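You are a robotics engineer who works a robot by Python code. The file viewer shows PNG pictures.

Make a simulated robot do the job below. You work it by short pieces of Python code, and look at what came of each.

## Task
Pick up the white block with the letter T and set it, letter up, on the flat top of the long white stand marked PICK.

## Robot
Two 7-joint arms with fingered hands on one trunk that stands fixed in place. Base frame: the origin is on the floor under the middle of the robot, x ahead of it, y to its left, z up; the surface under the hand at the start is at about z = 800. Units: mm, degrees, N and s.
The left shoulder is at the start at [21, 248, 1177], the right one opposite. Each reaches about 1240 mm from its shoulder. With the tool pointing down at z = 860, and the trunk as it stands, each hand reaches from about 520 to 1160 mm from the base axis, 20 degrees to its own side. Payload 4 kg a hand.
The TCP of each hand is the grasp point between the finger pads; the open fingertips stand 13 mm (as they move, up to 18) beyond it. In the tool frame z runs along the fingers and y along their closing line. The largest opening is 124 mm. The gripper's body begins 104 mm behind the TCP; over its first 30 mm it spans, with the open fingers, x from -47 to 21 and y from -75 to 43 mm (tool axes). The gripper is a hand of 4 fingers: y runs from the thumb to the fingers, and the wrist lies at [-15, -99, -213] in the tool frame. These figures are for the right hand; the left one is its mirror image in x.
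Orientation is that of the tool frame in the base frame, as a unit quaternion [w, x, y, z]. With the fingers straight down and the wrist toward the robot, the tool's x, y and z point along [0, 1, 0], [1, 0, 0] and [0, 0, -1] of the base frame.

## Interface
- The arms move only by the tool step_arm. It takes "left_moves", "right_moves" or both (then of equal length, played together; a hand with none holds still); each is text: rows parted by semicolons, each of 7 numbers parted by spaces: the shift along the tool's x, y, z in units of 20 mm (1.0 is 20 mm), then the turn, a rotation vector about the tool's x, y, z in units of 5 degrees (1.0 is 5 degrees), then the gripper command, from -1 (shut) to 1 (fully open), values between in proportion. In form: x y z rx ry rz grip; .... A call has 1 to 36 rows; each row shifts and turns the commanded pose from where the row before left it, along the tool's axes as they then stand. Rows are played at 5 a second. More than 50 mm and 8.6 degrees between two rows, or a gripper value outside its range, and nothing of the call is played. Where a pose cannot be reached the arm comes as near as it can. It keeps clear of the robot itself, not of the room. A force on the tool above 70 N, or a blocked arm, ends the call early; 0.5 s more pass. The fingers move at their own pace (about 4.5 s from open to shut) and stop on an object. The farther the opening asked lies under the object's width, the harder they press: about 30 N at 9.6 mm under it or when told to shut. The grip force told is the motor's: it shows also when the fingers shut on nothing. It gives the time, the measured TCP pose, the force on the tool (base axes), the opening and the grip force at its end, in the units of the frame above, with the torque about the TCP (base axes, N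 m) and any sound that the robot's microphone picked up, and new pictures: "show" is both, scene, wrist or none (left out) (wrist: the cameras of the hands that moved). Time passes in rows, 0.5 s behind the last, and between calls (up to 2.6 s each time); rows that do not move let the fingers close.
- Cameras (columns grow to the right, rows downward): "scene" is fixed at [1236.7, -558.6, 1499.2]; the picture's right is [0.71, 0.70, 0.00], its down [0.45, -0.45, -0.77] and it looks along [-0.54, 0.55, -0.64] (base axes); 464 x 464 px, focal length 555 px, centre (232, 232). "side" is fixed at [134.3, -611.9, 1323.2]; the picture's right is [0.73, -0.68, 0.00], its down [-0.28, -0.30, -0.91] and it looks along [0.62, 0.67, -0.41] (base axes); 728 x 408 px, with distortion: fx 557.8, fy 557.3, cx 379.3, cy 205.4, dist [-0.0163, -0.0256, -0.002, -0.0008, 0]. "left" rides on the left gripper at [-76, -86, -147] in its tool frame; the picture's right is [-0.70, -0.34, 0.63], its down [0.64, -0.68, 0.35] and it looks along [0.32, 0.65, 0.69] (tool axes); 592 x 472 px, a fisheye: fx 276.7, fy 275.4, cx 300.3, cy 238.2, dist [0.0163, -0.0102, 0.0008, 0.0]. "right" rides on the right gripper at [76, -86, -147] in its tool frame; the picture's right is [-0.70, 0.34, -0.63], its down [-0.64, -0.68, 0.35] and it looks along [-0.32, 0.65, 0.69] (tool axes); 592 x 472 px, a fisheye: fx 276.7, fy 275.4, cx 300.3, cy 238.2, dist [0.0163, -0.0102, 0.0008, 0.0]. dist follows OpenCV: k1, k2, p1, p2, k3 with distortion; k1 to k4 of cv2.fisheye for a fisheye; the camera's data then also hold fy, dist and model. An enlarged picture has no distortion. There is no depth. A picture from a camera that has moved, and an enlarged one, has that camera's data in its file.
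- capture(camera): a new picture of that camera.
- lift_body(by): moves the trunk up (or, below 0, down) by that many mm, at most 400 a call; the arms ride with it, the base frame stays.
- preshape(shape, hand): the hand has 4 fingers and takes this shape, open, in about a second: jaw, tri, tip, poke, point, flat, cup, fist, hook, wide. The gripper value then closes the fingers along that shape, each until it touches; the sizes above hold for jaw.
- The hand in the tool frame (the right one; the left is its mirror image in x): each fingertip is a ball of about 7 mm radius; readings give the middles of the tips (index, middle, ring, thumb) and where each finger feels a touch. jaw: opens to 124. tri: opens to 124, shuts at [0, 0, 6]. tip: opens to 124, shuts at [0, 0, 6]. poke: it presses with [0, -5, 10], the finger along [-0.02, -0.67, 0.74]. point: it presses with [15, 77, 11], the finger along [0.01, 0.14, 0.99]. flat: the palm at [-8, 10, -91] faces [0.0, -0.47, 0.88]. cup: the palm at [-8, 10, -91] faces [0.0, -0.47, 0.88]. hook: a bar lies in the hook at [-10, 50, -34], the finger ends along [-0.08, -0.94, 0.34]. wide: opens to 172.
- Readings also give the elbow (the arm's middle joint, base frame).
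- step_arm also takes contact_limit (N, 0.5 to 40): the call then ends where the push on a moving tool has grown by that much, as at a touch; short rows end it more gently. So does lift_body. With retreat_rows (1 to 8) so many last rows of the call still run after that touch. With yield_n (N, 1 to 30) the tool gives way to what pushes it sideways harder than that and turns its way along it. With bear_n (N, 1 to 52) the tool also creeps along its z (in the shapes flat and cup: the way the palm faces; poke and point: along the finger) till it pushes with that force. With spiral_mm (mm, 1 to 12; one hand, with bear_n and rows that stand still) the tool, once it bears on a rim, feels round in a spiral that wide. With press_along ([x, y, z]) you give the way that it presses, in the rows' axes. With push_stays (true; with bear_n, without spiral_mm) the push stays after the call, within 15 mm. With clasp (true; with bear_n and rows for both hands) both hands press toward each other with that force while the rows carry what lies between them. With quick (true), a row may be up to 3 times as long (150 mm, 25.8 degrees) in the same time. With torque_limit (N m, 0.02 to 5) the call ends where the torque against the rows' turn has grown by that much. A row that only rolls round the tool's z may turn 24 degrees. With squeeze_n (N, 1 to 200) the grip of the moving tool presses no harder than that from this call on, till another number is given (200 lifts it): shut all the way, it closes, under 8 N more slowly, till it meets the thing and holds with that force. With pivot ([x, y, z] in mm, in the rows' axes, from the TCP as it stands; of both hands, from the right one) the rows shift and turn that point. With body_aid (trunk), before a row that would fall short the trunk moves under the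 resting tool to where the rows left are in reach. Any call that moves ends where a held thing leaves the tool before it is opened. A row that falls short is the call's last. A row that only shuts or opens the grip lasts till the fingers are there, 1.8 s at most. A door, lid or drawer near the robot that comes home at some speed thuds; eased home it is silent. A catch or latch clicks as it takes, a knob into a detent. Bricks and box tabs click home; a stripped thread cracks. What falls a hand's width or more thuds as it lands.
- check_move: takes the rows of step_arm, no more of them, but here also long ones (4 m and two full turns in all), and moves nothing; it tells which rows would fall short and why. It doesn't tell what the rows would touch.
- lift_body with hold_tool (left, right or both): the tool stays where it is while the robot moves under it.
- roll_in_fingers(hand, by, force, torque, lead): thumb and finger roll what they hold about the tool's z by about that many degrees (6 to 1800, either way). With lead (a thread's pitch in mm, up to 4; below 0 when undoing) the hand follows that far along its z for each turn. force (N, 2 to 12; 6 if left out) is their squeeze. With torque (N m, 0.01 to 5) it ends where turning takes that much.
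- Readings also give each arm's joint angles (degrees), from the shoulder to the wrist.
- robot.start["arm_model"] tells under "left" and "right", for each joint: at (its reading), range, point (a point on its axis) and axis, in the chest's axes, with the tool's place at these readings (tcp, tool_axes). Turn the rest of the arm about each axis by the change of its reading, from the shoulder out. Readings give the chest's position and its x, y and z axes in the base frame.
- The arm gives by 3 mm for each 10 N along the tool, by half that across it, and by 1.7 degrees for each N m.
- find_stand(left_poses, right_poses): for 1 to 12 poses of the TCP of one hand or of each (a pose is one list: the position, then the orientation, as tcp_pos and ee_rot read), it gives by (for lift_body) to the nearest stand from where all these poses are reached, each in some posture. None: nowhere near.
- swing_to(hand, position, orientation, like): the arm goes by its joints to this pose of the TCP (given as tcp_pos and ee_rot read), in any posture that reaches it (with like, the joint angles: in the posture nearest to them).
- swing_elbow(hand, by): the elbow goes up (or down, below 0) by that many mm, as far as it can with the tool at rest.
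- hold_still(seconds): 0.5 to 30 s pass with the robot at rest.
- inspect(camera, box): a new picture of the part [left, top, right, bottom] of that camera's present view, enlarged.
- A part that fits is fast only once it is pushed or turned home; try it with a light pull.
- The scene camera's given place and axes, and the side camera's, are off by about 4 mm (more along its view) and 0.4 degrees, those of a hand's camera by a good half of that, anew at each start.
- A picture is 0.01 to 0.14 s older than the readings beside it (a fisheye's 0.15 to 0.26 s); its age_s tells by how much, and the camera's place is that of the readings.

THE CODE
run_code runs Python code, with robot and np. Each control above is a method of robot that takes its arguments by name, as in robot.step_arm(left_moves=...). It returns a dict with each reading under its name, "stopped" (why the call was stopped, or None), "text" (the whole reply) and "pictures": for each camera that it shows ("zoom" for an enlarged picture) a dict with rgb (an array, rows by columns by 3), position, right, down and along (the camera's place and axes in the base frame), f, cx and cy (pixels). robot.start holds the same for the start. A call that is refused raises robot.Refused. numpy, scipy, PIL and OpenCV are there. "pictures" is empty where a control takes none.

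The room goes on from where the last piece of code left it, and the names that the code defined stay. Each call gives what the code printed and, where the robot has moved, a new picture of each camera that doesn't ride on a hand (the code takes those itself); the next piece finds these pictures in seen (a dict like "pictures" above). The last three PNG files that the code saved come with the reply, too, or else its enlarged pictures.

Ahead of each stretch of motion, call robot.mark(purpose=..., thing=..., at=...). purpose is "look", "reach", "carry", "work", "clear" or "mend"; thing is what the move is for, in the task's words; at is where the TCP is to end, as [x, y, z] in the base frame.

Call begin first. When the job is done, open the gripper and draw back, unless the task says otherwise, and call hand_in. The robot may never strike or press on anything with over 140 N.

Request:
begin()

```text
The code runs in /workdir/runs/start0.
t: 0.0
left_tcp_pos: [761.9, 177.9, 1015.8]
left_ee_rot: [0.0, 0.707, 0.707, -0.001]
left_wrist_force: [-0.8, -0.6, 0.9]
left_moment: [0.01, -0.05, 0.01]
left_gripper_width: 123.7
left_grip_force: 0.0
left_shape: jaw
left_fingertips: [[-8.5, 68.2, 4.8], [9.2, 68.4, 4.6], [25.5, 70.1, 0.2], [0.3, -68.8, 1.0]]
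left_joint angles: [47.6, 7.0, -11.6, 109.0, 9.3, -114.7, 14.7]
left_elbow: [411.8, 304.8, 835.0]
right_tcp_pos: [644.3, -352.8, 1112.9]
right_ee_rot: [-0.001, 0.707, 0.707, 0.0]
right_wrist_force: [-0.2, -0.3, 0.4]
right_moment: [0.0, -0.01, -0.01]
right_gripper_width: 124.1
right_grip_force: 0.1
right_shape: jaw
right_fingertips: [[9.0, 69.2, 5.5], [-8.8, 69.4, 4.8], [-25.7, 69.4, -0.2], [0.6, -69.2, 1.3]]
right_joint angles: [64.5, 58.3, -34.5, 121.6, -117.8, 99.6, -134.9]
right_elbow: [291.4, -679.4, 1066.2]
trunk travel left (down, up): [-335.0, 143.0]
chest position: [-13.3, -2.0, 1176.7]
chest axes: [[0.9985, -0.0001, -0.0552], [0.0002, 1.0, 0.0024], [0.0552, -0.0024, 0.9985]]
at 0 s; pictures: scene, side
```

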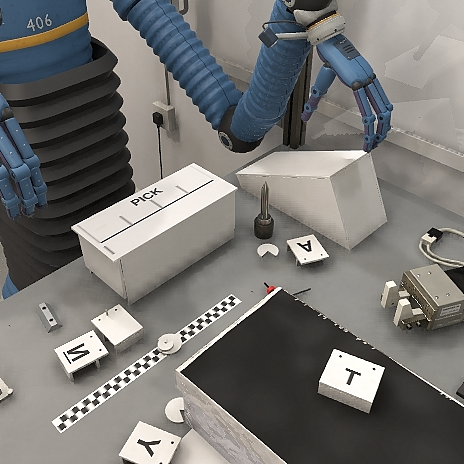

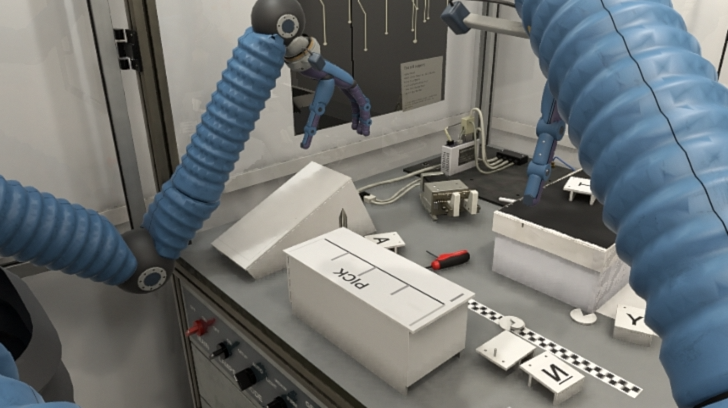

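```python
from PIL import Image
import cv2
print(robot.start.keys())
for k,v in robot.start['pictures'].items():
    print(k,{a:b for a,b in v.items() if a!='rgb'})
def save(p,name,scale=1):
    im=Image.fromarray(np.asarray(p['rgb']).astype(np.uint8))
    if scale!=1: im=im.resize((int(im.width*scale),int(im.height*scale)),Image.LANCZOS)
    im.save(name)
zT=robot.inspect(camera='scene',box=[300,330,400,430])['pictures']['zoom']
zT2=robot.inspect(camera='side',box=[540,150,620,230])['pictures']['zoom']
zS=robot.inspect(camera='scene',box=[60,140,250,330])['pictures']['zoom']
for z in (zT,zT2,zS): print(z['rgb'].shape,{a:b for a,b in z.items() if a!='rgb'})
save(zT,'a.png');save(zT2,'b.png');save(zS,'c.png')
```

```text
dict_keys(['stopped', 'text', 't', 'left_tcp_pos', 'left_ee_rot', 'left_wrist_force', 'left_moment', 'left_gripper_width', 'left_grip_force', 'left_shape', 'left_fingertips', 'left_joint angles', 'left_elbow', 'right_tcp_pos', 'right_ee_rot', 'right_wrist_force', 'right_moment', 'right_gripper_width', 'right_grip_force', 'right_shape', 'right_fingertips', 'right_joint angles', 'right_elbow', 'trunk travel left (down, up)', 'chest position', 'chest axes', 'pictures', 'arm_model'])
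scene {'position': array([1236.7, -558.6, 1499.2]), 'right': array([0.7111, 0.7031, 0.    ]), 'down': array([ 0.4467, -0.4517, -0.7723]), 'along': array([-0.543 ,  0.5492, -0.6353]), 'f': 555.3, 'cx': 232.0, 'cy': 232.0, 'age_s': 0.113}
right {'position': array([ 557.5, -278.4, 1259.5]), 'right': array([ 0.3366, -0.6978,  0.6323]), 'down': array([-0.6829, -0.6433, -0.3463]), 'along': array([ 0.6484, -0.3152, -0.693 ]), 'f': 276.7, 'cx': 300.3, 'cy': 238.2, 'fy': 275.4, 'dist': array([ 0.0163, -0.0102,  0.0008,  0.    ]), 'model': 'fisheye', 'age_s': 0.184}
left {'position': array([ 675.3,  104.7, 1162.4]), 'right': array([-0.3369, -0.6963, -0.6337]), 'down': array([-0.6818,  0.6447, -0.3459]), 'along': array([ 0.6494,  0.3155, -0.6919]), 'f': 276.7, 'cx': 300.3, 'cy': 238.2, 'fy': 275.4, 'dist': array([ 0.0163, -0.0102,  0.0008,  0.    ]), 'model': 'fisheye', 'age_s': 0.172}
side {'position': array([ 134.3, -611.9, 1323.2]), 'right': array([ 0.7319, -0.6814,  0.    ]), 'down': array([-0.2771, -0.2976, -0.9136]), 'along': array([ 0.6225,  0.6687, -0.4066]), 'f': 557.8, 'cx': 379.3, 'cy': 205.4, 'fy': 557.3, 'dist': array([-0.0163, -0.0256, -0.002 , -0.0008,  0.    ]), 'model': 'radial', 'age_s': 0.136}
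(464, 464, 3) {'position': array([1236.7, -558.6, 1499.2]), 'right': array([0.7111, 0.7031, 0.    ]), 'down': array([ 0.4467, -0.4517, -0.7723]), 'along': array([-0.543 ,  0.5492, -0.6353]), 'f': 2576.5, 'cx': -315.5, 'cy': -454.7, 'age_s': 0.113}
(409, 728, 3) {'position': array([ 134.3, -611.9, 1323.2]), 'right': array([ 0.7319, -0.6814,  0.    ]), 'down': array([-0.2771, -0.2976, -0.9136]), 'along': array([ 0.6225,  0.6687, -0.4066]), 'f': 2833.9, 'cx': -659.8, 'cy': 281.8, 'age_s': 0.136}
(464, 464, 3) {'position': array([1236.7, -558.6, 1499.2]), 'right': array([0.7111, 0.7031, 0.    ]), 'down': array([ 0.4467, -0.4517, -0.7723]), 'along': array([-0.543 ,  0.5492, -0.6353]), 'f': 1356.1, 'cx': 420.0, 'cy': 224.7, 'age_s': 0.113}
at 0 s; pictures: a.png, b.png, c.png
```

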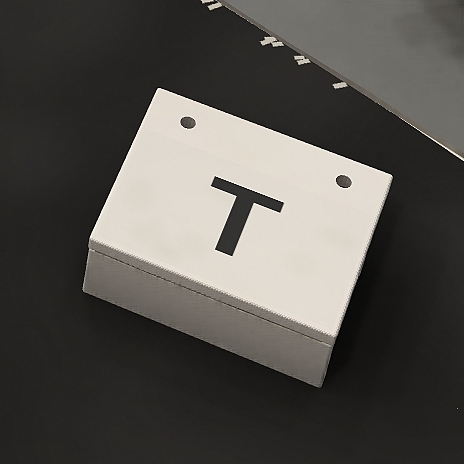

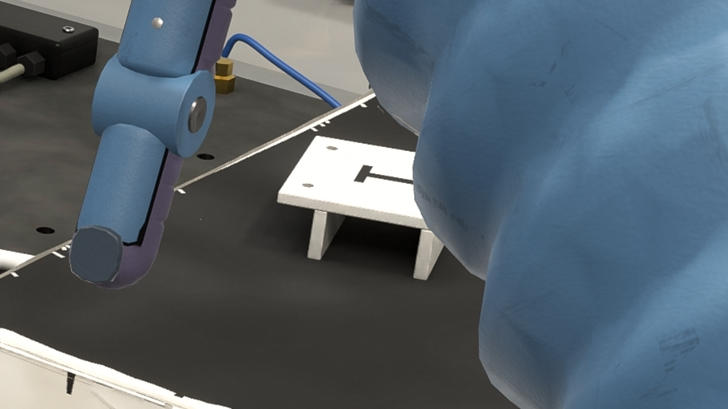

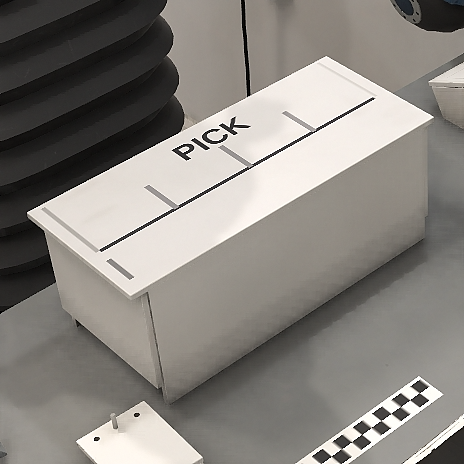

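```python
pr=robot.capture(camera='right')['pictures']['right']; pl=robot.capture(camera='left')['pictures']['left']
save(pr,'a.png',2);save(pl,'b.png',2)
zS2=robot.inspect(camera='side',box=[270,215,490,400])['pictures']['zoom'];save(zS2,'c.png',1.5)
```

```text
at 0 s; pictures: a.png, b.png, c.png
```

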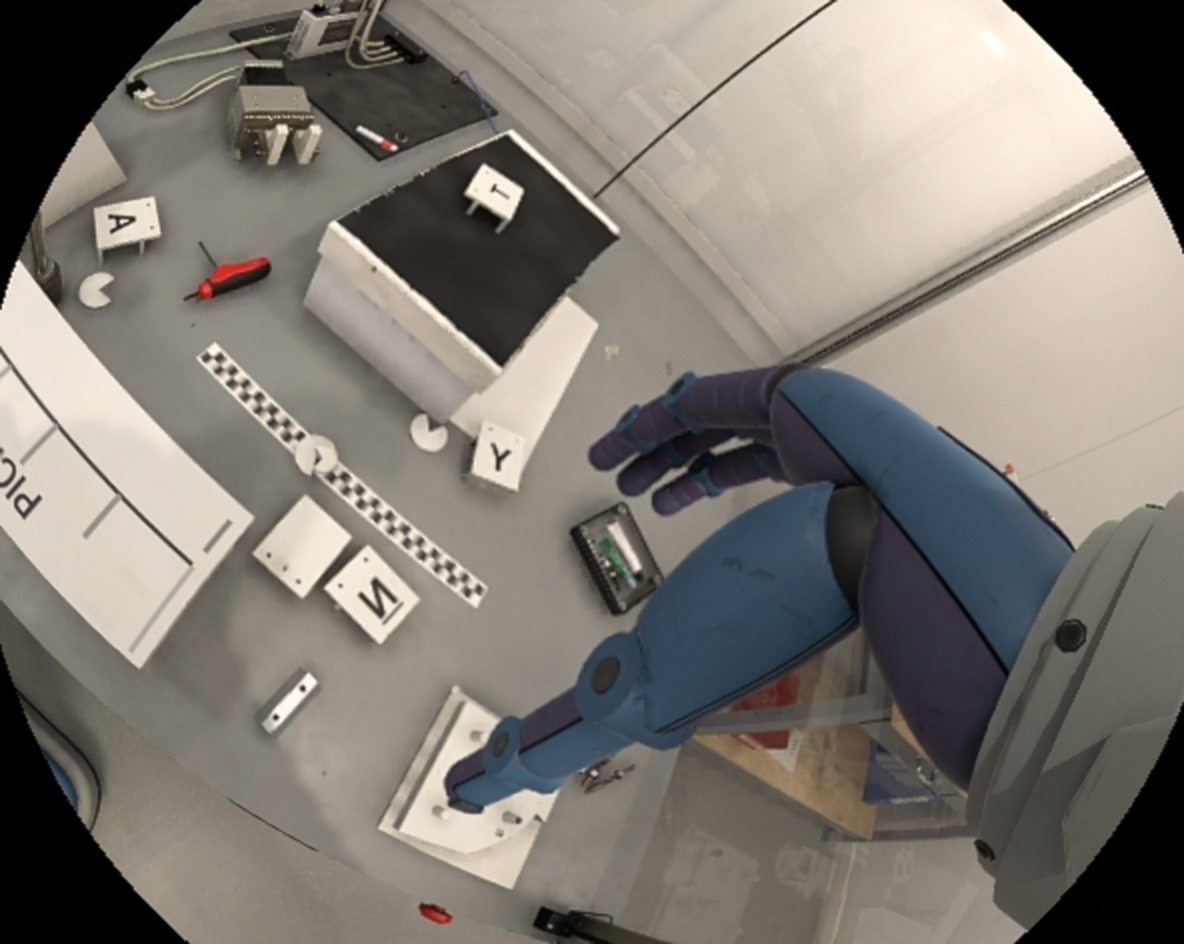

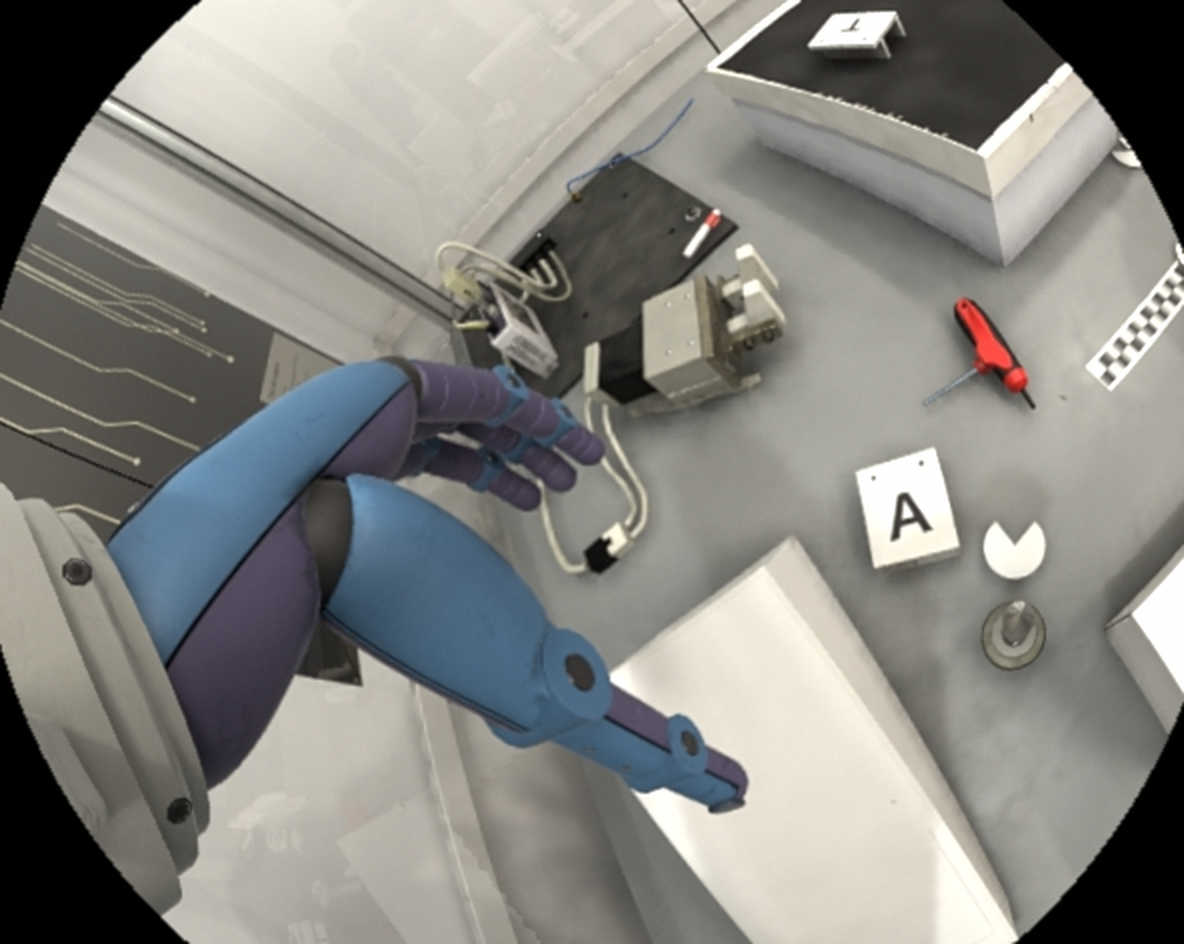

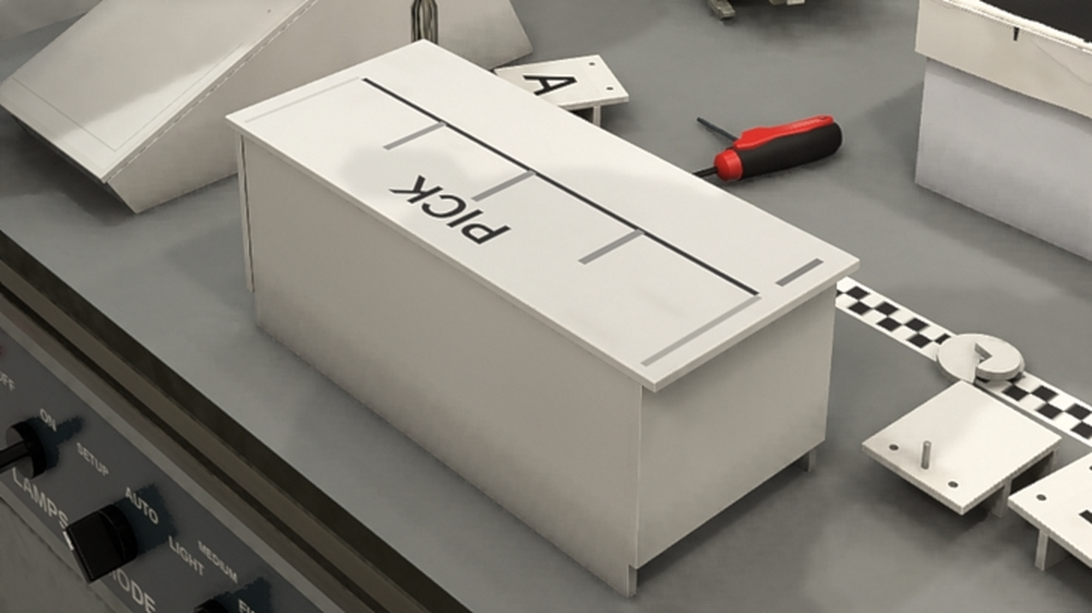

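```python
zR=robot.inspect(camera='right',box=[217,70,277,126])['pictures']['zoom'];save(zR,'a.png',2)
zL=robot.inspect(camera='left',box=[395,0,465,45])['pictures']['zoom'];save(zL,'b.png',2)
save(zT,'c.png',2)
for z in (zR,zL): print(z['rgb'].shape,{a:b for a,b in z.items() if a!='rgb'})
```

```text
(592, 592, 3) {'position': array([ 557.5, -278.4, 1259.5]), 'right': array([ 0.3366, -0.6978,  0.6323]), 'down': array([-0.6829, -0.6433, -0.3463]), 'along': array([ 0.6484, -0.3152, -0.693 ]), 'f': 2041.6, 'cx': 749.8, 'cy': 1472.2, 'age_s': 0.184}
(592, 592, 3) {'position': array([ 675.3,  104.7, 1162.4]), 'right': array([-0.3369, -0.6963, -0.6337]), 'down': array([-0.6818,  0.6447, -0.3459]), 'along': array([ 0.6494,  0.3155, -0.6919]), 'f': 1091.0, 'cx': -469.1, 'cy': 1547.5, 'age_s': 0.172}
at 0 s; pictures: a.png, b.png, c.png
```

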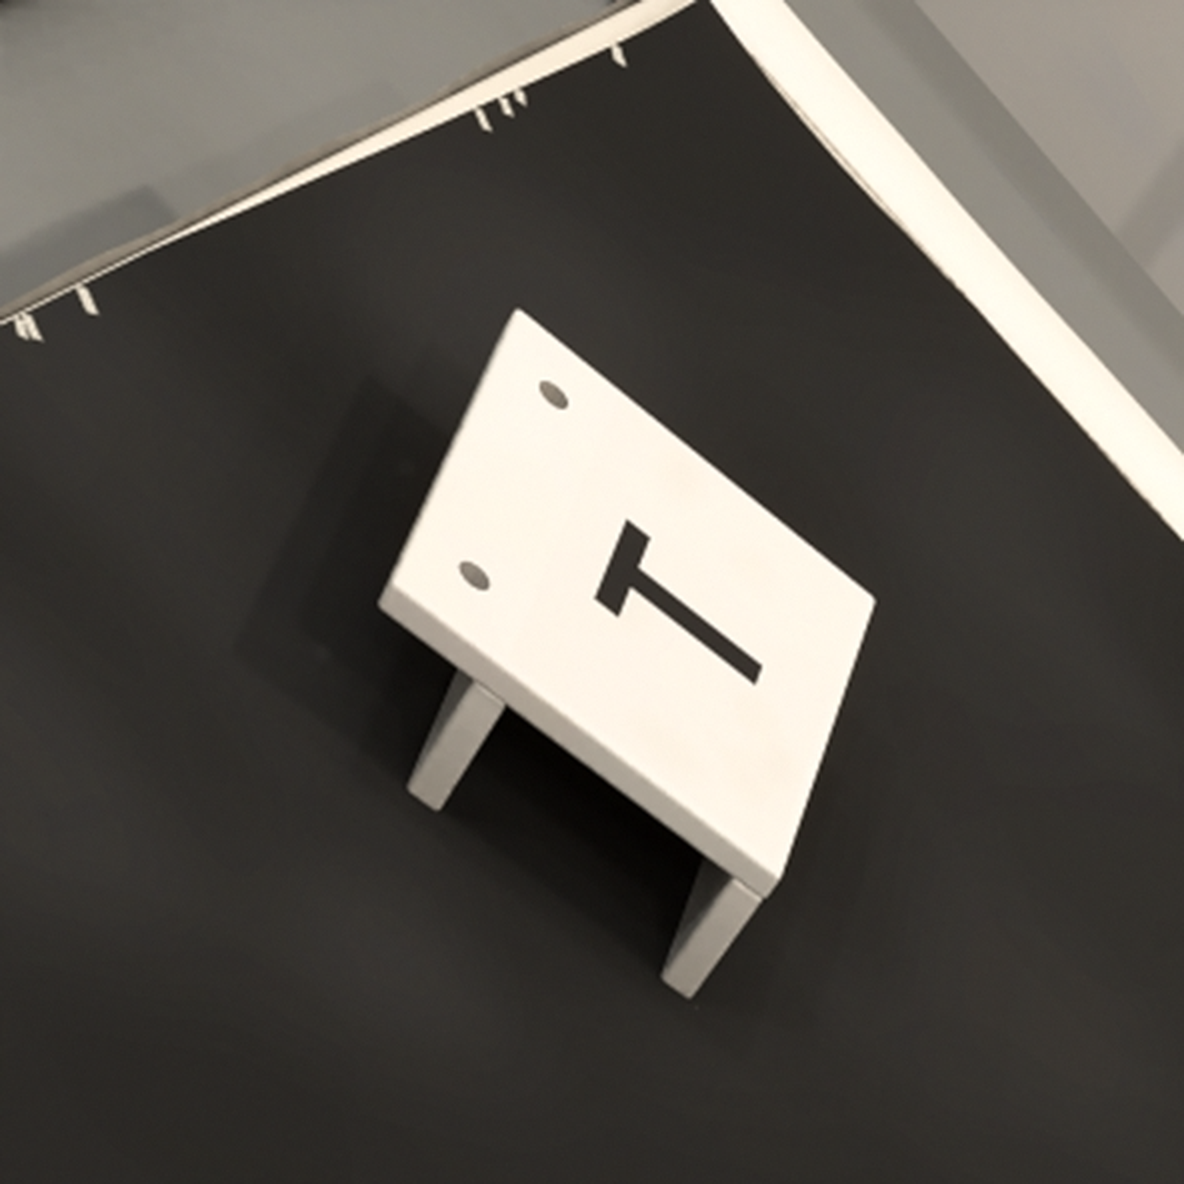

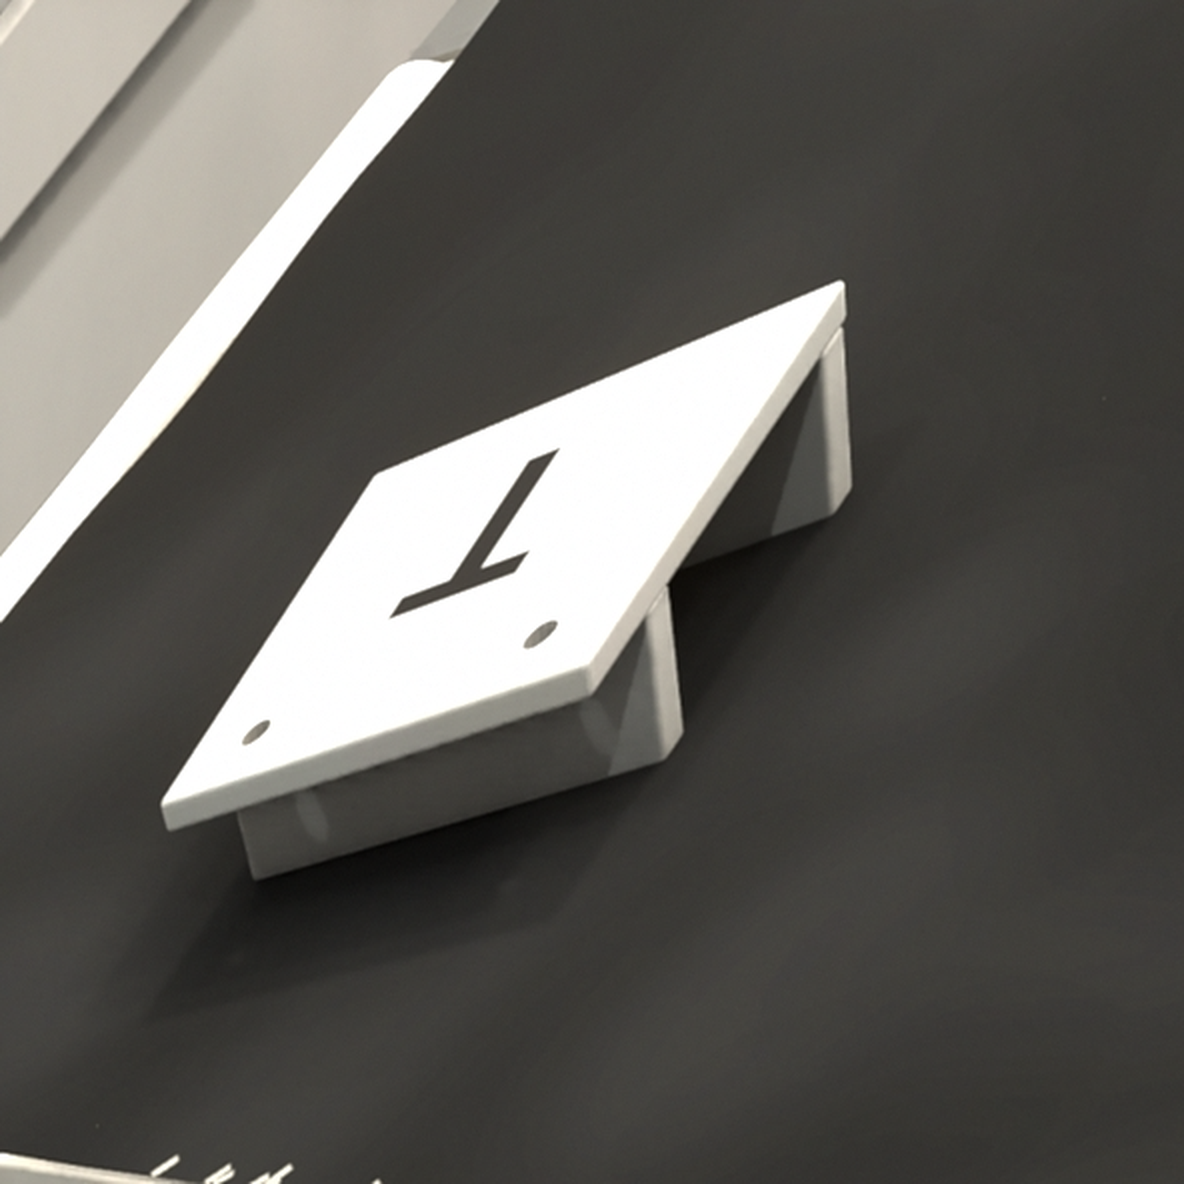

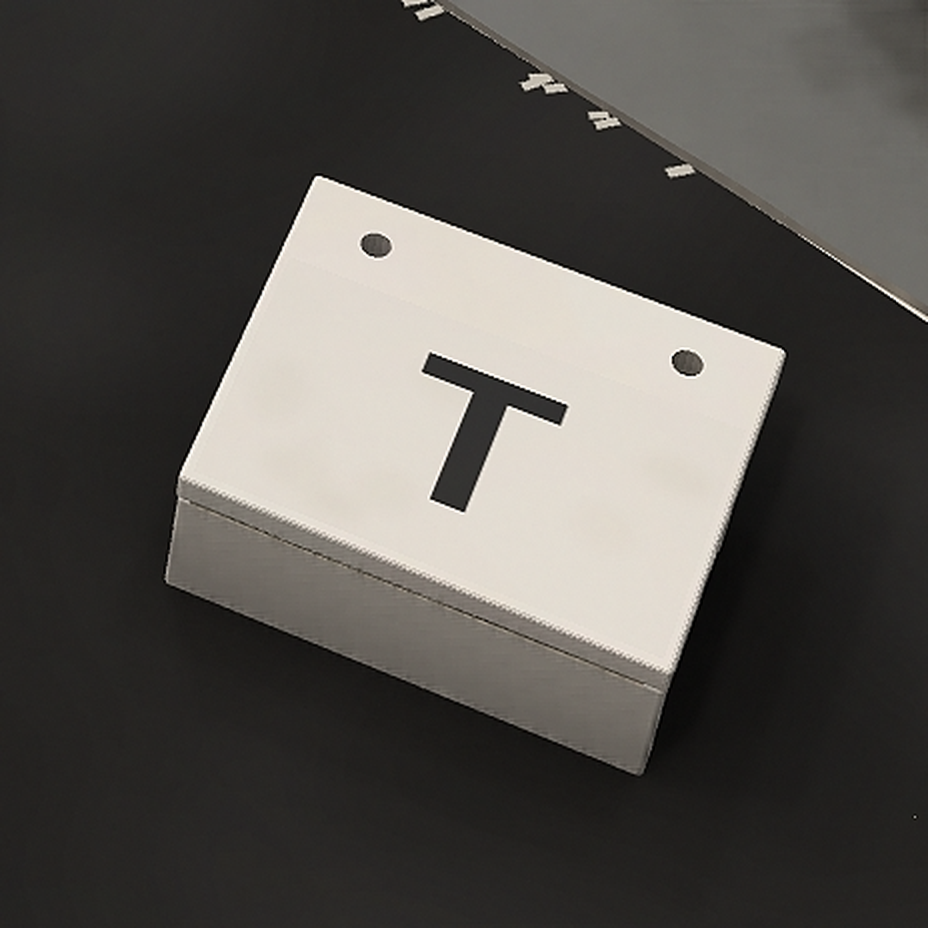

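```python
def ray(p,uv,s=1):
    u,v=uv[0]/s,uv[1]/s
    x=(u-p['cx'])/p['f']; y=(v-p['cy'])/p.get('fy',p['f'])
    m=p.get('model')
    K=np.array([[p['f'],0,p['cx']],[0,p.get('fy',p['f']),p['cy']],[0,0,1]])
    if m=='fisheye':
        x,y=cv2.fisheye.undistortPoints(np.array([[[u,v]]],float),K,np.array(p['dist'],float))[0,0]
    elif m=='radial':
        x,y=cv2.undistortPoints(np.array([[[u,v]]],float),K,np.array(p['dist'],float))[0,0]
    d=np.array(p['along'])+x*np.array(p['right'])+y*np.array(p['down'])
    return np.array(p['position'],float),d/np.linalg.norm(d)
def tri(rs):
    A=np.zeros((3,3));b=np.zeros(3)
    for o,d in rs:
        M=np.eye(3)-np.outer(d,d);A+=M;b+=M@o
    X=np.linalg.solve(A,b)
    return X,[round(float(np.linalg.norm(np.cross(X-o,d))),1) for o,d in rs]
def onz(r,z):
    o,d=r;return o+d*(z-o[2])/d[2]
np.set_printoptions(precision=1,suppress=True)
obs={'TL':[(zT,(316,176),2),(zR,(384,587),2),(zL,(588,667),2),(zT2,(278,193),1)],
'TR':[(zT,(786,351),2),(zR,(518,308),2),(zL,(163,802),2),(zT2,(316,137),1)],
'BR':[(zT,(669,672),2),(zR,(876,600),2),(zL,(375,473),2)],
'BL':[(zT,(180,475),2),(zR,(781,875),2),(zL,(842,281),2)],
'hL':[(zT,(376,245),2),(zR,(474,575),2),(zL,(540,634),2),(zT2,(308,185),1)],
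'hR':[(zT,(687,362),2),(zR,(553,394),2),(zL,(256,732),2),(zT2,(332,148),1)],
'footBL':[(zT,(166,582),2),(zR,(690,998),2),(zL,(851,490),2),(zT2,(427,279),1)],
'footTL':[(zR,(408,792),2),(zL,(668,758),2),(zT2,(307,258),1)],
}
P={}
for k,v in obs.items():
    P[k],e=tri([ray(*a) for a in v]);print(k,P[k],e)
for a,b in [('TL','TR'),('BL','BR'),('BL','TL'),('BR','TR')]:
    d=P[b]-P[a];print(a,b,np.linalg.norm(d),np.degrees(np.arctan2(d[1],d[0])))
sobs={'nearR':[(zS,(27,212),1),(zS2,(655,383),1.5),(pr,(140,667),2)],
'farR':[(zS,(131,294),1),(zS2,(859,261),1.5),(pr,(253,517),2)],
'farL':[(zS,(434,117),1),(zS2,(421,39),1.5)],
'nearL':[(zS,(326,56),1),(zS2,(226,117),1.5)],
}
for k,v in sobs.items():
    P[k],e=tri([ray(*a) for a in v]);print(k,P[k],e)
sc=robot.start['pictures']['scene'];sd=robot.start['pictures']['side']
bobs={'boxNL':[(sc,(279,287),1),(pr,(331,222),2),(pl,(981,154),2),(sd,(494,211),1)],
'boxNR':[(sc,(177,370),1),(pr,(501,371),2)],
'boxFL':[(pr,(511,130),2),(pl,(710,67),2)]}
for k,v in bobs.items():
    P[k],e=tri([ray(*a) for a in v]);print(k,P[k],e)
print(robot.start['arm_model'])
```

```text
TL [1015.7 -155.7  942.3] [3.4, 5.1, 2.3, 0.6]
TR [1076.6 -136.4  942.7] [3.6, 5.1, 2.1, 1.2]
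BR [1093.2 -187.7  943.3] [3.1, 5.1, 2.4]
BL [1032.6 -206.9  943.3] [3.0, 4.6, 2.2]
hL [1028.7 -160.   943.2] [3.3, 4.9, 2.3, 0.8]
hR [1068.7 -147.   943.2] [3.4, 5.1, 2.3, 0.9]
footBL [1032.9 -206.6  920.1] [3.1, 4.6, 2.1, 0.4]
footTL [1021.9 -169.2  918.4] [3.6, 2.4, 2.4]
TL TR 63.90403489885229 17.582850068558063
BL BR 63.57001608017768 17.64625268303638
BL TL 53.983914699853024 108.27292393381097
BR TR 53.9038143737101 107.92037011767123
nearR [ 540.3 -237.2  915.4] [3.5, 2.8, 3.4]
farR [ 657.6 -237.1  915.4] [3.5, 2.3, 2.3]
farL [656.9  41.8 914.6] [2.1, 2.1]
nearL [538.1  40.4 915.2] [2.8, 2.8]
boxNL [ 882.5 -103.6  920.6] [3.0, 4.9, 2.7, 1.8]
boxNR [ 886.  -304.4  922.3] [1.9, 1.9]
boxFL [1222.6 -103.   919. ] [2.2, 2.2]
{'left': {'at': [47.6, 7.05, -11.55, 109.0, 9.29, -114.69, 14.65], 'range': [[-66.0, 170.0], [-23.0, 147.0], [-147.0, 147.0], [2.0, 144.0], [-164.0, 164.0], [-115.0, 115.0], [-172.0, 172.0]], 'point': [[34.3, 165.5, 1.4], [34.3, 250.8, 1.2], [149.1, 269.7, -102.7], [441.8, 306.6, -319.1], [536.5, 273.7, -197.1], [666.7, 200.0, 93.0], [702.4, 199.8, 51.1]], 'axis': [[-0.0001, -1.0, 0.0024], [0.6707, 0.0017, 0.7417], [-0.7361, -0.121, 0.6659], [-0.0453, -0.9729, -0.2269], [-0.3989, 0.2258, -0.8888], [-0.1926, -0.9682, -0.1596], [-0.648, 0.0033, 0.7617]], 'slides': [False, False, False, False, False, False, False], 'tcp': [778.2, 184.1, -114.0], 'tool_axes': [[-0.0001, 1.0, -0.0044], [0.9983, 0.0003, 0.0591], [0.0591, -0.0044, -0.9982]]}, 'right': {'at': [64.46, 58.35, -34.48, 121.59, -117.8, 99.61, -134.9], 'range': [[-66.0, 170.0], [-23.0, 147.0], [-147.0, 147.0], [2.0, 144.0], [-164.0, 164.0], [-115.0, 115.0], [-172.0, 172.0]], 'point': [[34.2, -160.0, 2.2], [34.2, -245.3, 2.4], [108.2, -378.2, -32.2], [309.7, -677.3, -93.3], [404.5, -590.6, -1.5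], [542.4, -362.0, 186.3], [578.0, -362.2, 144.4]], 'axis': [[-0.0001, -1.0, 0.0024], [-0.4268, -0.0021, -0.9043], [0.4744, -0.8518, -0.222], [-0.393, -0.4306, 0.8125], [0.4225, 0.7003, 0.5754], [-0.5393, 0.7045, -0.4614], [0.6478, -0.0031, -0.7618]], 'slides': [False, False, False, False, False, False, False], 'tcp': [653.8, -347.8, -20.8], 'tool_axes': [[0.0005, 1.0, -0.0037], [0.9983, -0.0003, 0.0589], [0.0589, -0.0037, -0.9983]]}}
at 0 s; pictures: none, as the robot has not moved
```

```python
from scipy.spatial.transform import Rotation as Rot, Slerp
def q2R(q): return Rot.from_quat([q[1],q[2],q[3],q[0]])
def R2q(R): q=R.as_quat(); return [q[3],q[0],q[1],q[2]]
R0=Rot.from_matrix(np.array([[0,1,0],[1,0,0],[0,0,-1]]).T)
def Ryaw(a): return Rot.from_euler('z',a,degrees=True)*R0
def rows_for(p,R,poses):
    out=[]
    for (p2,R2,g) in poses:
        d=R.inv().apply(np.array(p2)-p)/20; r=np.degrees((R.inv()*R2).as_rotvec())/5
        out.append(' '.join('%.4f'%x for x in (*d,*r,g))); p=np.array(p2,float);R=R2
    return '; '.join(out)
def ease(n):
    t=np.arange(1,n+1)/n; return 0.5-0.5*np.cos(np.pi*t)
def bez(pts,n,Ra,Rb,g):
    pts=np.array(pts,float);tt=np.linspace(0,1,400)
    from math import comb
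    k=len(pts)-1
    C=sum(comb(k,i)*(tt**i*(1-tt)**(k-i))[:,None]*pts[i] for i in range(k+1))
    L=np.r_[0,np.cumsum(np.linalg.norm(np.diff(C,axis=0),axis=1))];L/=L[-1]
    sl=Slerp([0,1],Rot.concatenate([Ra,Rb]))
    return [(np.array([np.interp(s,L,C[:,j]) for j in range(3)]),sl(min(s,1)),g) for s in ease(n)]
def gw(w): return w/62-1
# thin dark line behind the box
def plane(p,a,b,s):
    o,d1=ray(p,a,s);_,d2=ray(p,b,s);n=np.cross(d1,d2);n/=np.linalg.norm(n);return n,n@o
n1,c1=plane(pr,(597,195),(830,3),2);n2,c2=plane(pl,(681,2),(718,50),2)
for z in (850,1100): print('line',np.linalg.solve([n1,n2,[0,0,1]],[c1,c2,z]))
print('left post',onz(ray(sc,(295,148)),800),'right post',onz(ray(pr,(545,920),2),800),'far right corner',onz(ray(pr,(790,362),2),800))
print('table front',onz(ray(pr,(230,800),2),800))
p0=np.array(robot.start['right_tcp_pos']);Rs=q2R(robot.start['right_ee_rot'])
C=(P['TL']+P['TR']+P['BL']+P['BR'])/4;print(C)
Rg=Ryaw(17.8)
pre=np.array([C[0]-8,C[1]-2,1000])
print(robot.check_move(right_moves=rows_for(p0,Rs,[(pre,Rg,.6),([C[0],C[1],943],Rg,.6),([C[0],C[1],1000],Rg,0),([598,-110,1000],Ryaw(17.8),0),([598,-110,940],Ryaw(17.8),0),([598,-110,1060],Ryaw(17.8),0)]))['text'])
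print(robot.check_move(right_moves=rows_for(p0,Rs,[(pre,Rg,.6),([C[0],C[1],943],Rg,.6),([C[0],C[1],1000],Rg,0),([598,-110,1000],Ryaw(0),0),([598,-110,940],Ryaw(0),0),([598,-110,1060],Ryaw(0),0)]))['text'])
save(robot.inspect(camera='side',box=[270,30,400,160])['pictures']['zoom'],'a.png',1.5)
save(robot.inspect(camera='scene',box=[280,10,430,160])['pictures']['zoom'],'b.png',2)
```

```text
line [1494.  -234.5  850. ]
line [1497.6 -237.5 1100. ]
left post [522.1 381.8 800. ] right post [ 516.2 -639.7  800. ] far right corner [1643.5 -781.7  800. ]
table front [ 495.1 -335.4  800. ]
[1054.5 -171.7  942.9]
every row is in reach
right fingertips at the last pose, as now bent (base frame): [[659.0, -80.0, 1057.0], [664.0, -97.0, 1057.0], [670.0, -113.0, 1062.0], [530.0, -130.0, 1061.0]]
every row is in reach
right fingertips at the last pose, as now bent (base frame): [[665.0, -101.0, 1057.0], [665.0, -118.0, 1057.0], [666.0, -135.0, 1062.0], [527.0, -109.0, 1061.0]]
at 0 s; pictures: scene, side, a.png, b.png
```

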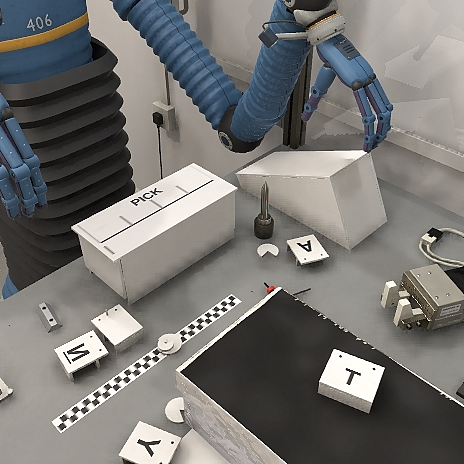

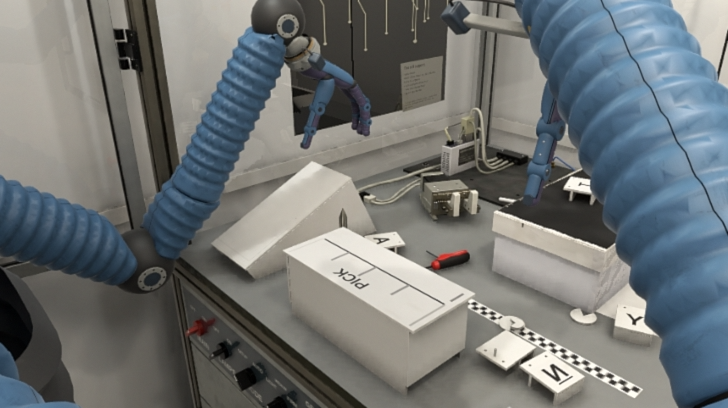

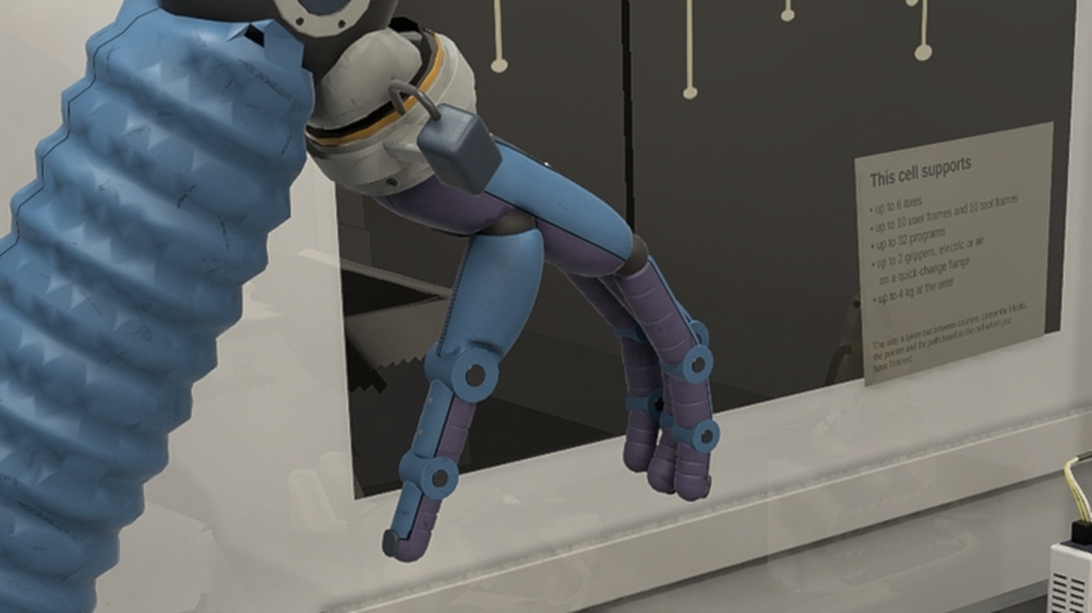

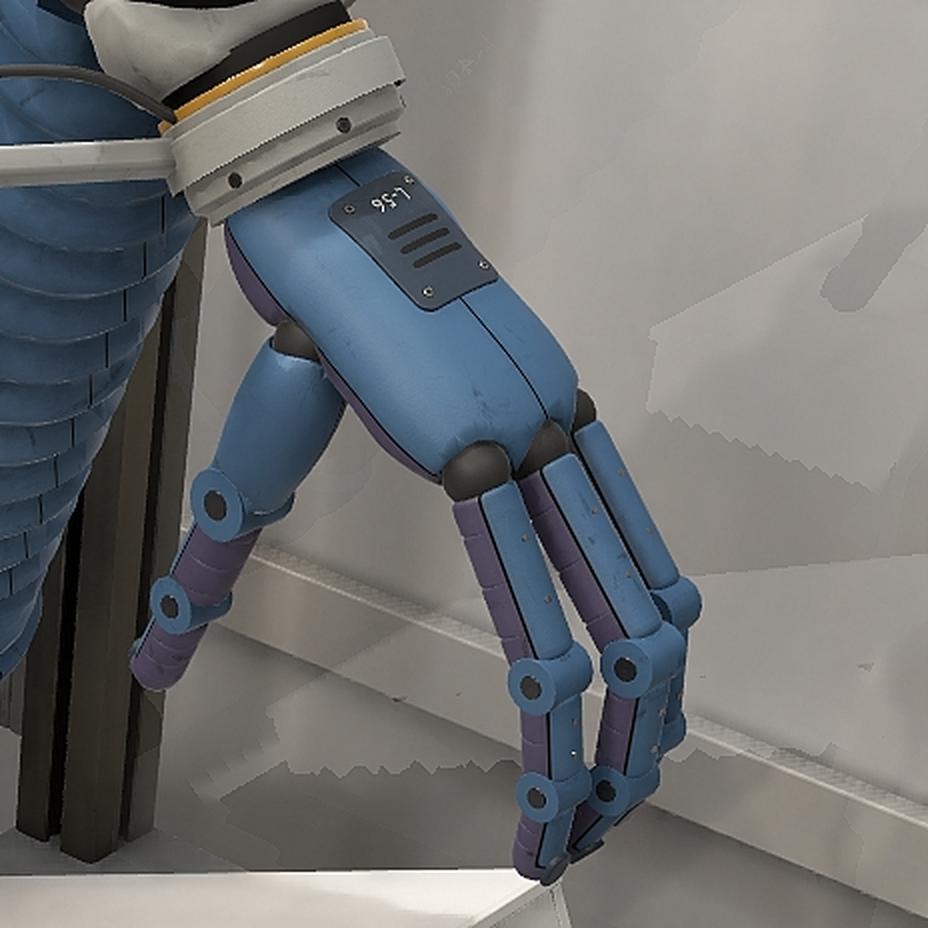

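```python
zP=robot.inspect(camera='right',box=[220,380,400,472])['pictures']['zoom'];save(zP,'a.png',2)
def proj(p,X):
    d=np.array(X,float)-p['position'];v=np.array([d@p['right'],d@p['down'],d@p['along']])
    K=np.array([[p['f'],0,p['cx']],[0,p.get('fy',p['f']),p['cy']],[0,0,1]])
    if p.get('model')=='fisheye': return cv2.fisheye.projectPoints(v.reshape(1,1,3),np.zeros(3),np.zeros(3),K,np.array(p['dist'],float))[0].ravel()
    if p.get('model')=='radial': return cv2.projectPoints(v.reshape(1,1,3),np.zeros(3),np.zeros(3),K,np.array(p['dist'],float))[0].ravel()
    return (K@v/v[2])[:2]
for z in (800,900,1000,1100): print(z,2*proj(zP,[516,-640,z]))
```

```text
800 [353.1 793.5]
900 [563.6 937.5]
1000 [ 883.4 1156.3]
1100 [1427.5 1528.6]
at 0 s; pictures: a.png
```

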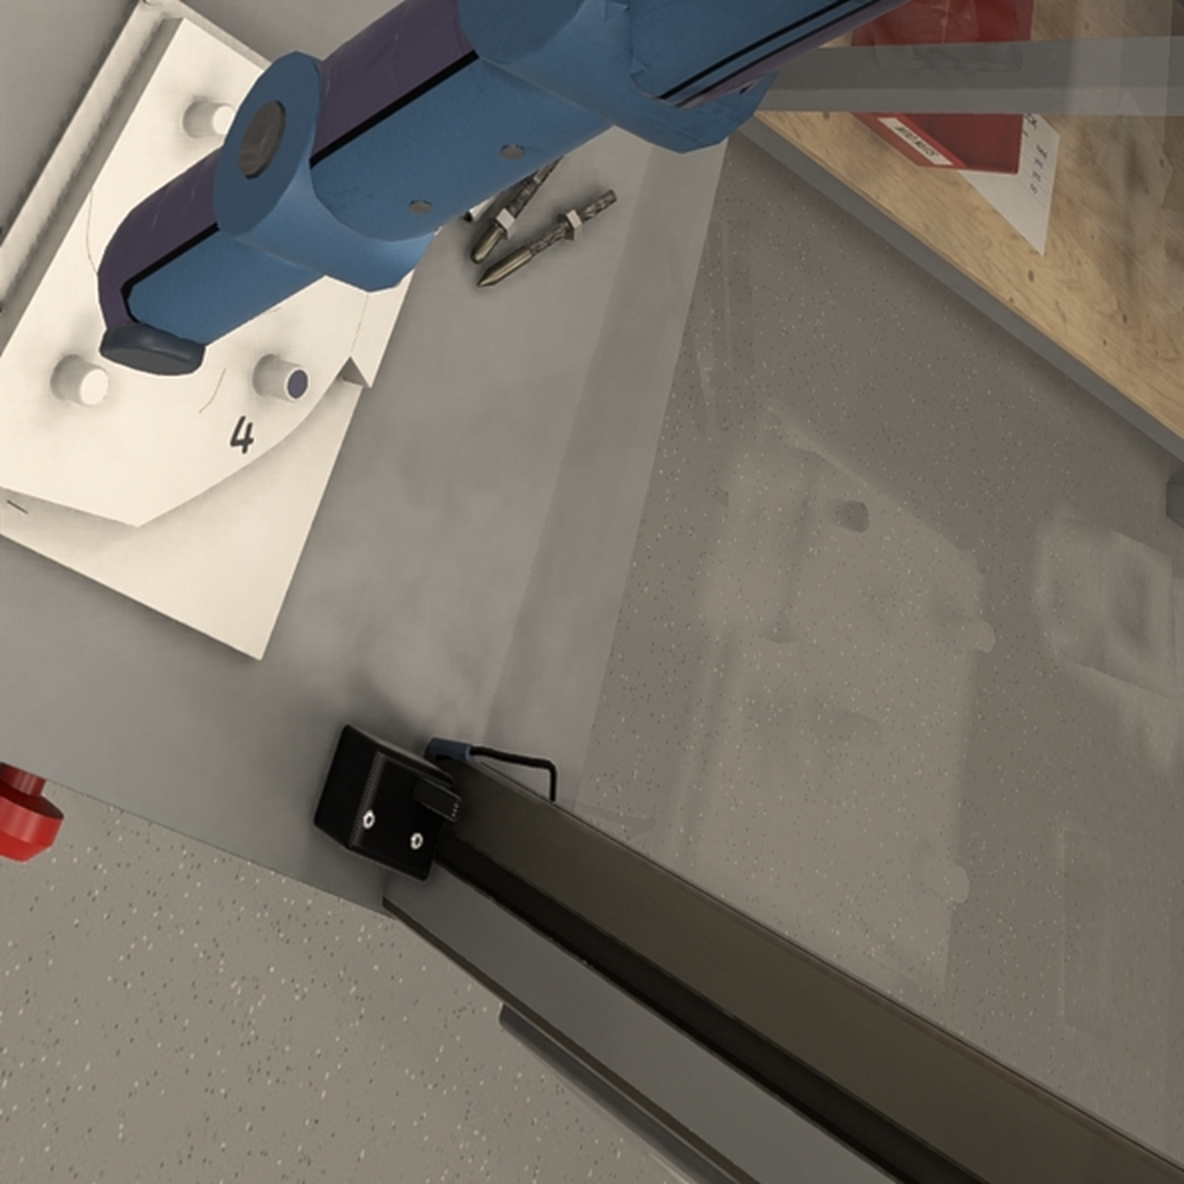

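```python
print('post',onz(ray(zP,(385,903),2),800))
ax_y=Rg.apply([1,0,0])
G=np.array([C[0],C[1],944.])+2*ax_y
pre=G+[0,0,42]
robot.mark(purpose='reach',thing='white block with the letter T',at=[float(x) for x in G])
path=bez([p0,p0+[120,110,-5],pre+[-60,-15,90],pre],20,Rs,Rg,gw(92))
r=robot.step_arm(right_moves=rows_for(p0,Rs,path),show='wrist')
pc,Rc=path[-1][0],path[-1][1]
print(r['text'],pc)
pr2=robot.capture(camera='right')['pictures']['right'];save(pr2,'a.png',2)
uv=np.array([proj(pr2,P[k]) for k in ('TL','TR','BL','BR','footBL','footTL')]);lo=uv.min(0)-25;hi=uv.max(0)+25
zR2=robot.inspect(camera='right',box=[int(lo[0]),int(lo[1]),int(hi[0]),int(hi[1])])['pictures']['zoom'];save(zR2,'b.png',2)
```

```text
post [ 496.8 -664.3  800. ]
t: 5.2
left_tcp_pos: [761.8, 179.7, 1016.1]
left_ee_rot: [-0.001, 0.707, 0.707, -0.001]
left_wrist_force: [1.4, 0.1, -1.2]
left_moment: [0.0, 0.0, 0.02]
left_gripper_width: 123.7
left_grip_force: 0.0
left_shape: jaw
left_fingertips: [[-8.5, 68.2, 4.8], [9.2, 68.4, 4.6], [25.5, 70.1, 0.2], [0.3, -68.8, 1.0]]
left_joint angles: [47.6, 7.0, -11.7, 109.2, 9.2, -114.9, 14.7]
left_elbow: [411.8, 304.8, 835.0]
right_tcp_pos: [1051.4, -169.6, 990.2]
right_ee_rot: [0.0, 0.59, 0.807, 0.001]
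right_wrist_force: [0.5, -0.8, -0.4]
right_moment: [0.02, -0.01, 0.0]
right_gripper_width: 91.8
right_grip_force: 0.0
right_shape: jaw
right_fingertips: [[7.7, 53.6, 5.4], [-9.1, 53.0, 5.1], [-26.0, 53.8, 0.4], [-0.7, -54.4, 4.3]]
right_joint angles: [83.3, 19.4, -61.0, 50.9, -119.6, 66.6, -171.0]
right_elbow: [518.2, -391.4, 1110.8]
right joints allow a turn about the tool's z of: [90.0, 0.0]
trunk travel left (down, up): [-335.0, 143.0]
chest position: [-12.1, -0.6, 1177.7]
chest axes: [[0.9984, 0.0, -0.0564], [0.0, 1.0, 0.0005], [0.0564, -0.0005, 0.9984]] [1053.9 -169.8  986. ]
at 5 s; pictures: scene, side, a.png, b.png
```

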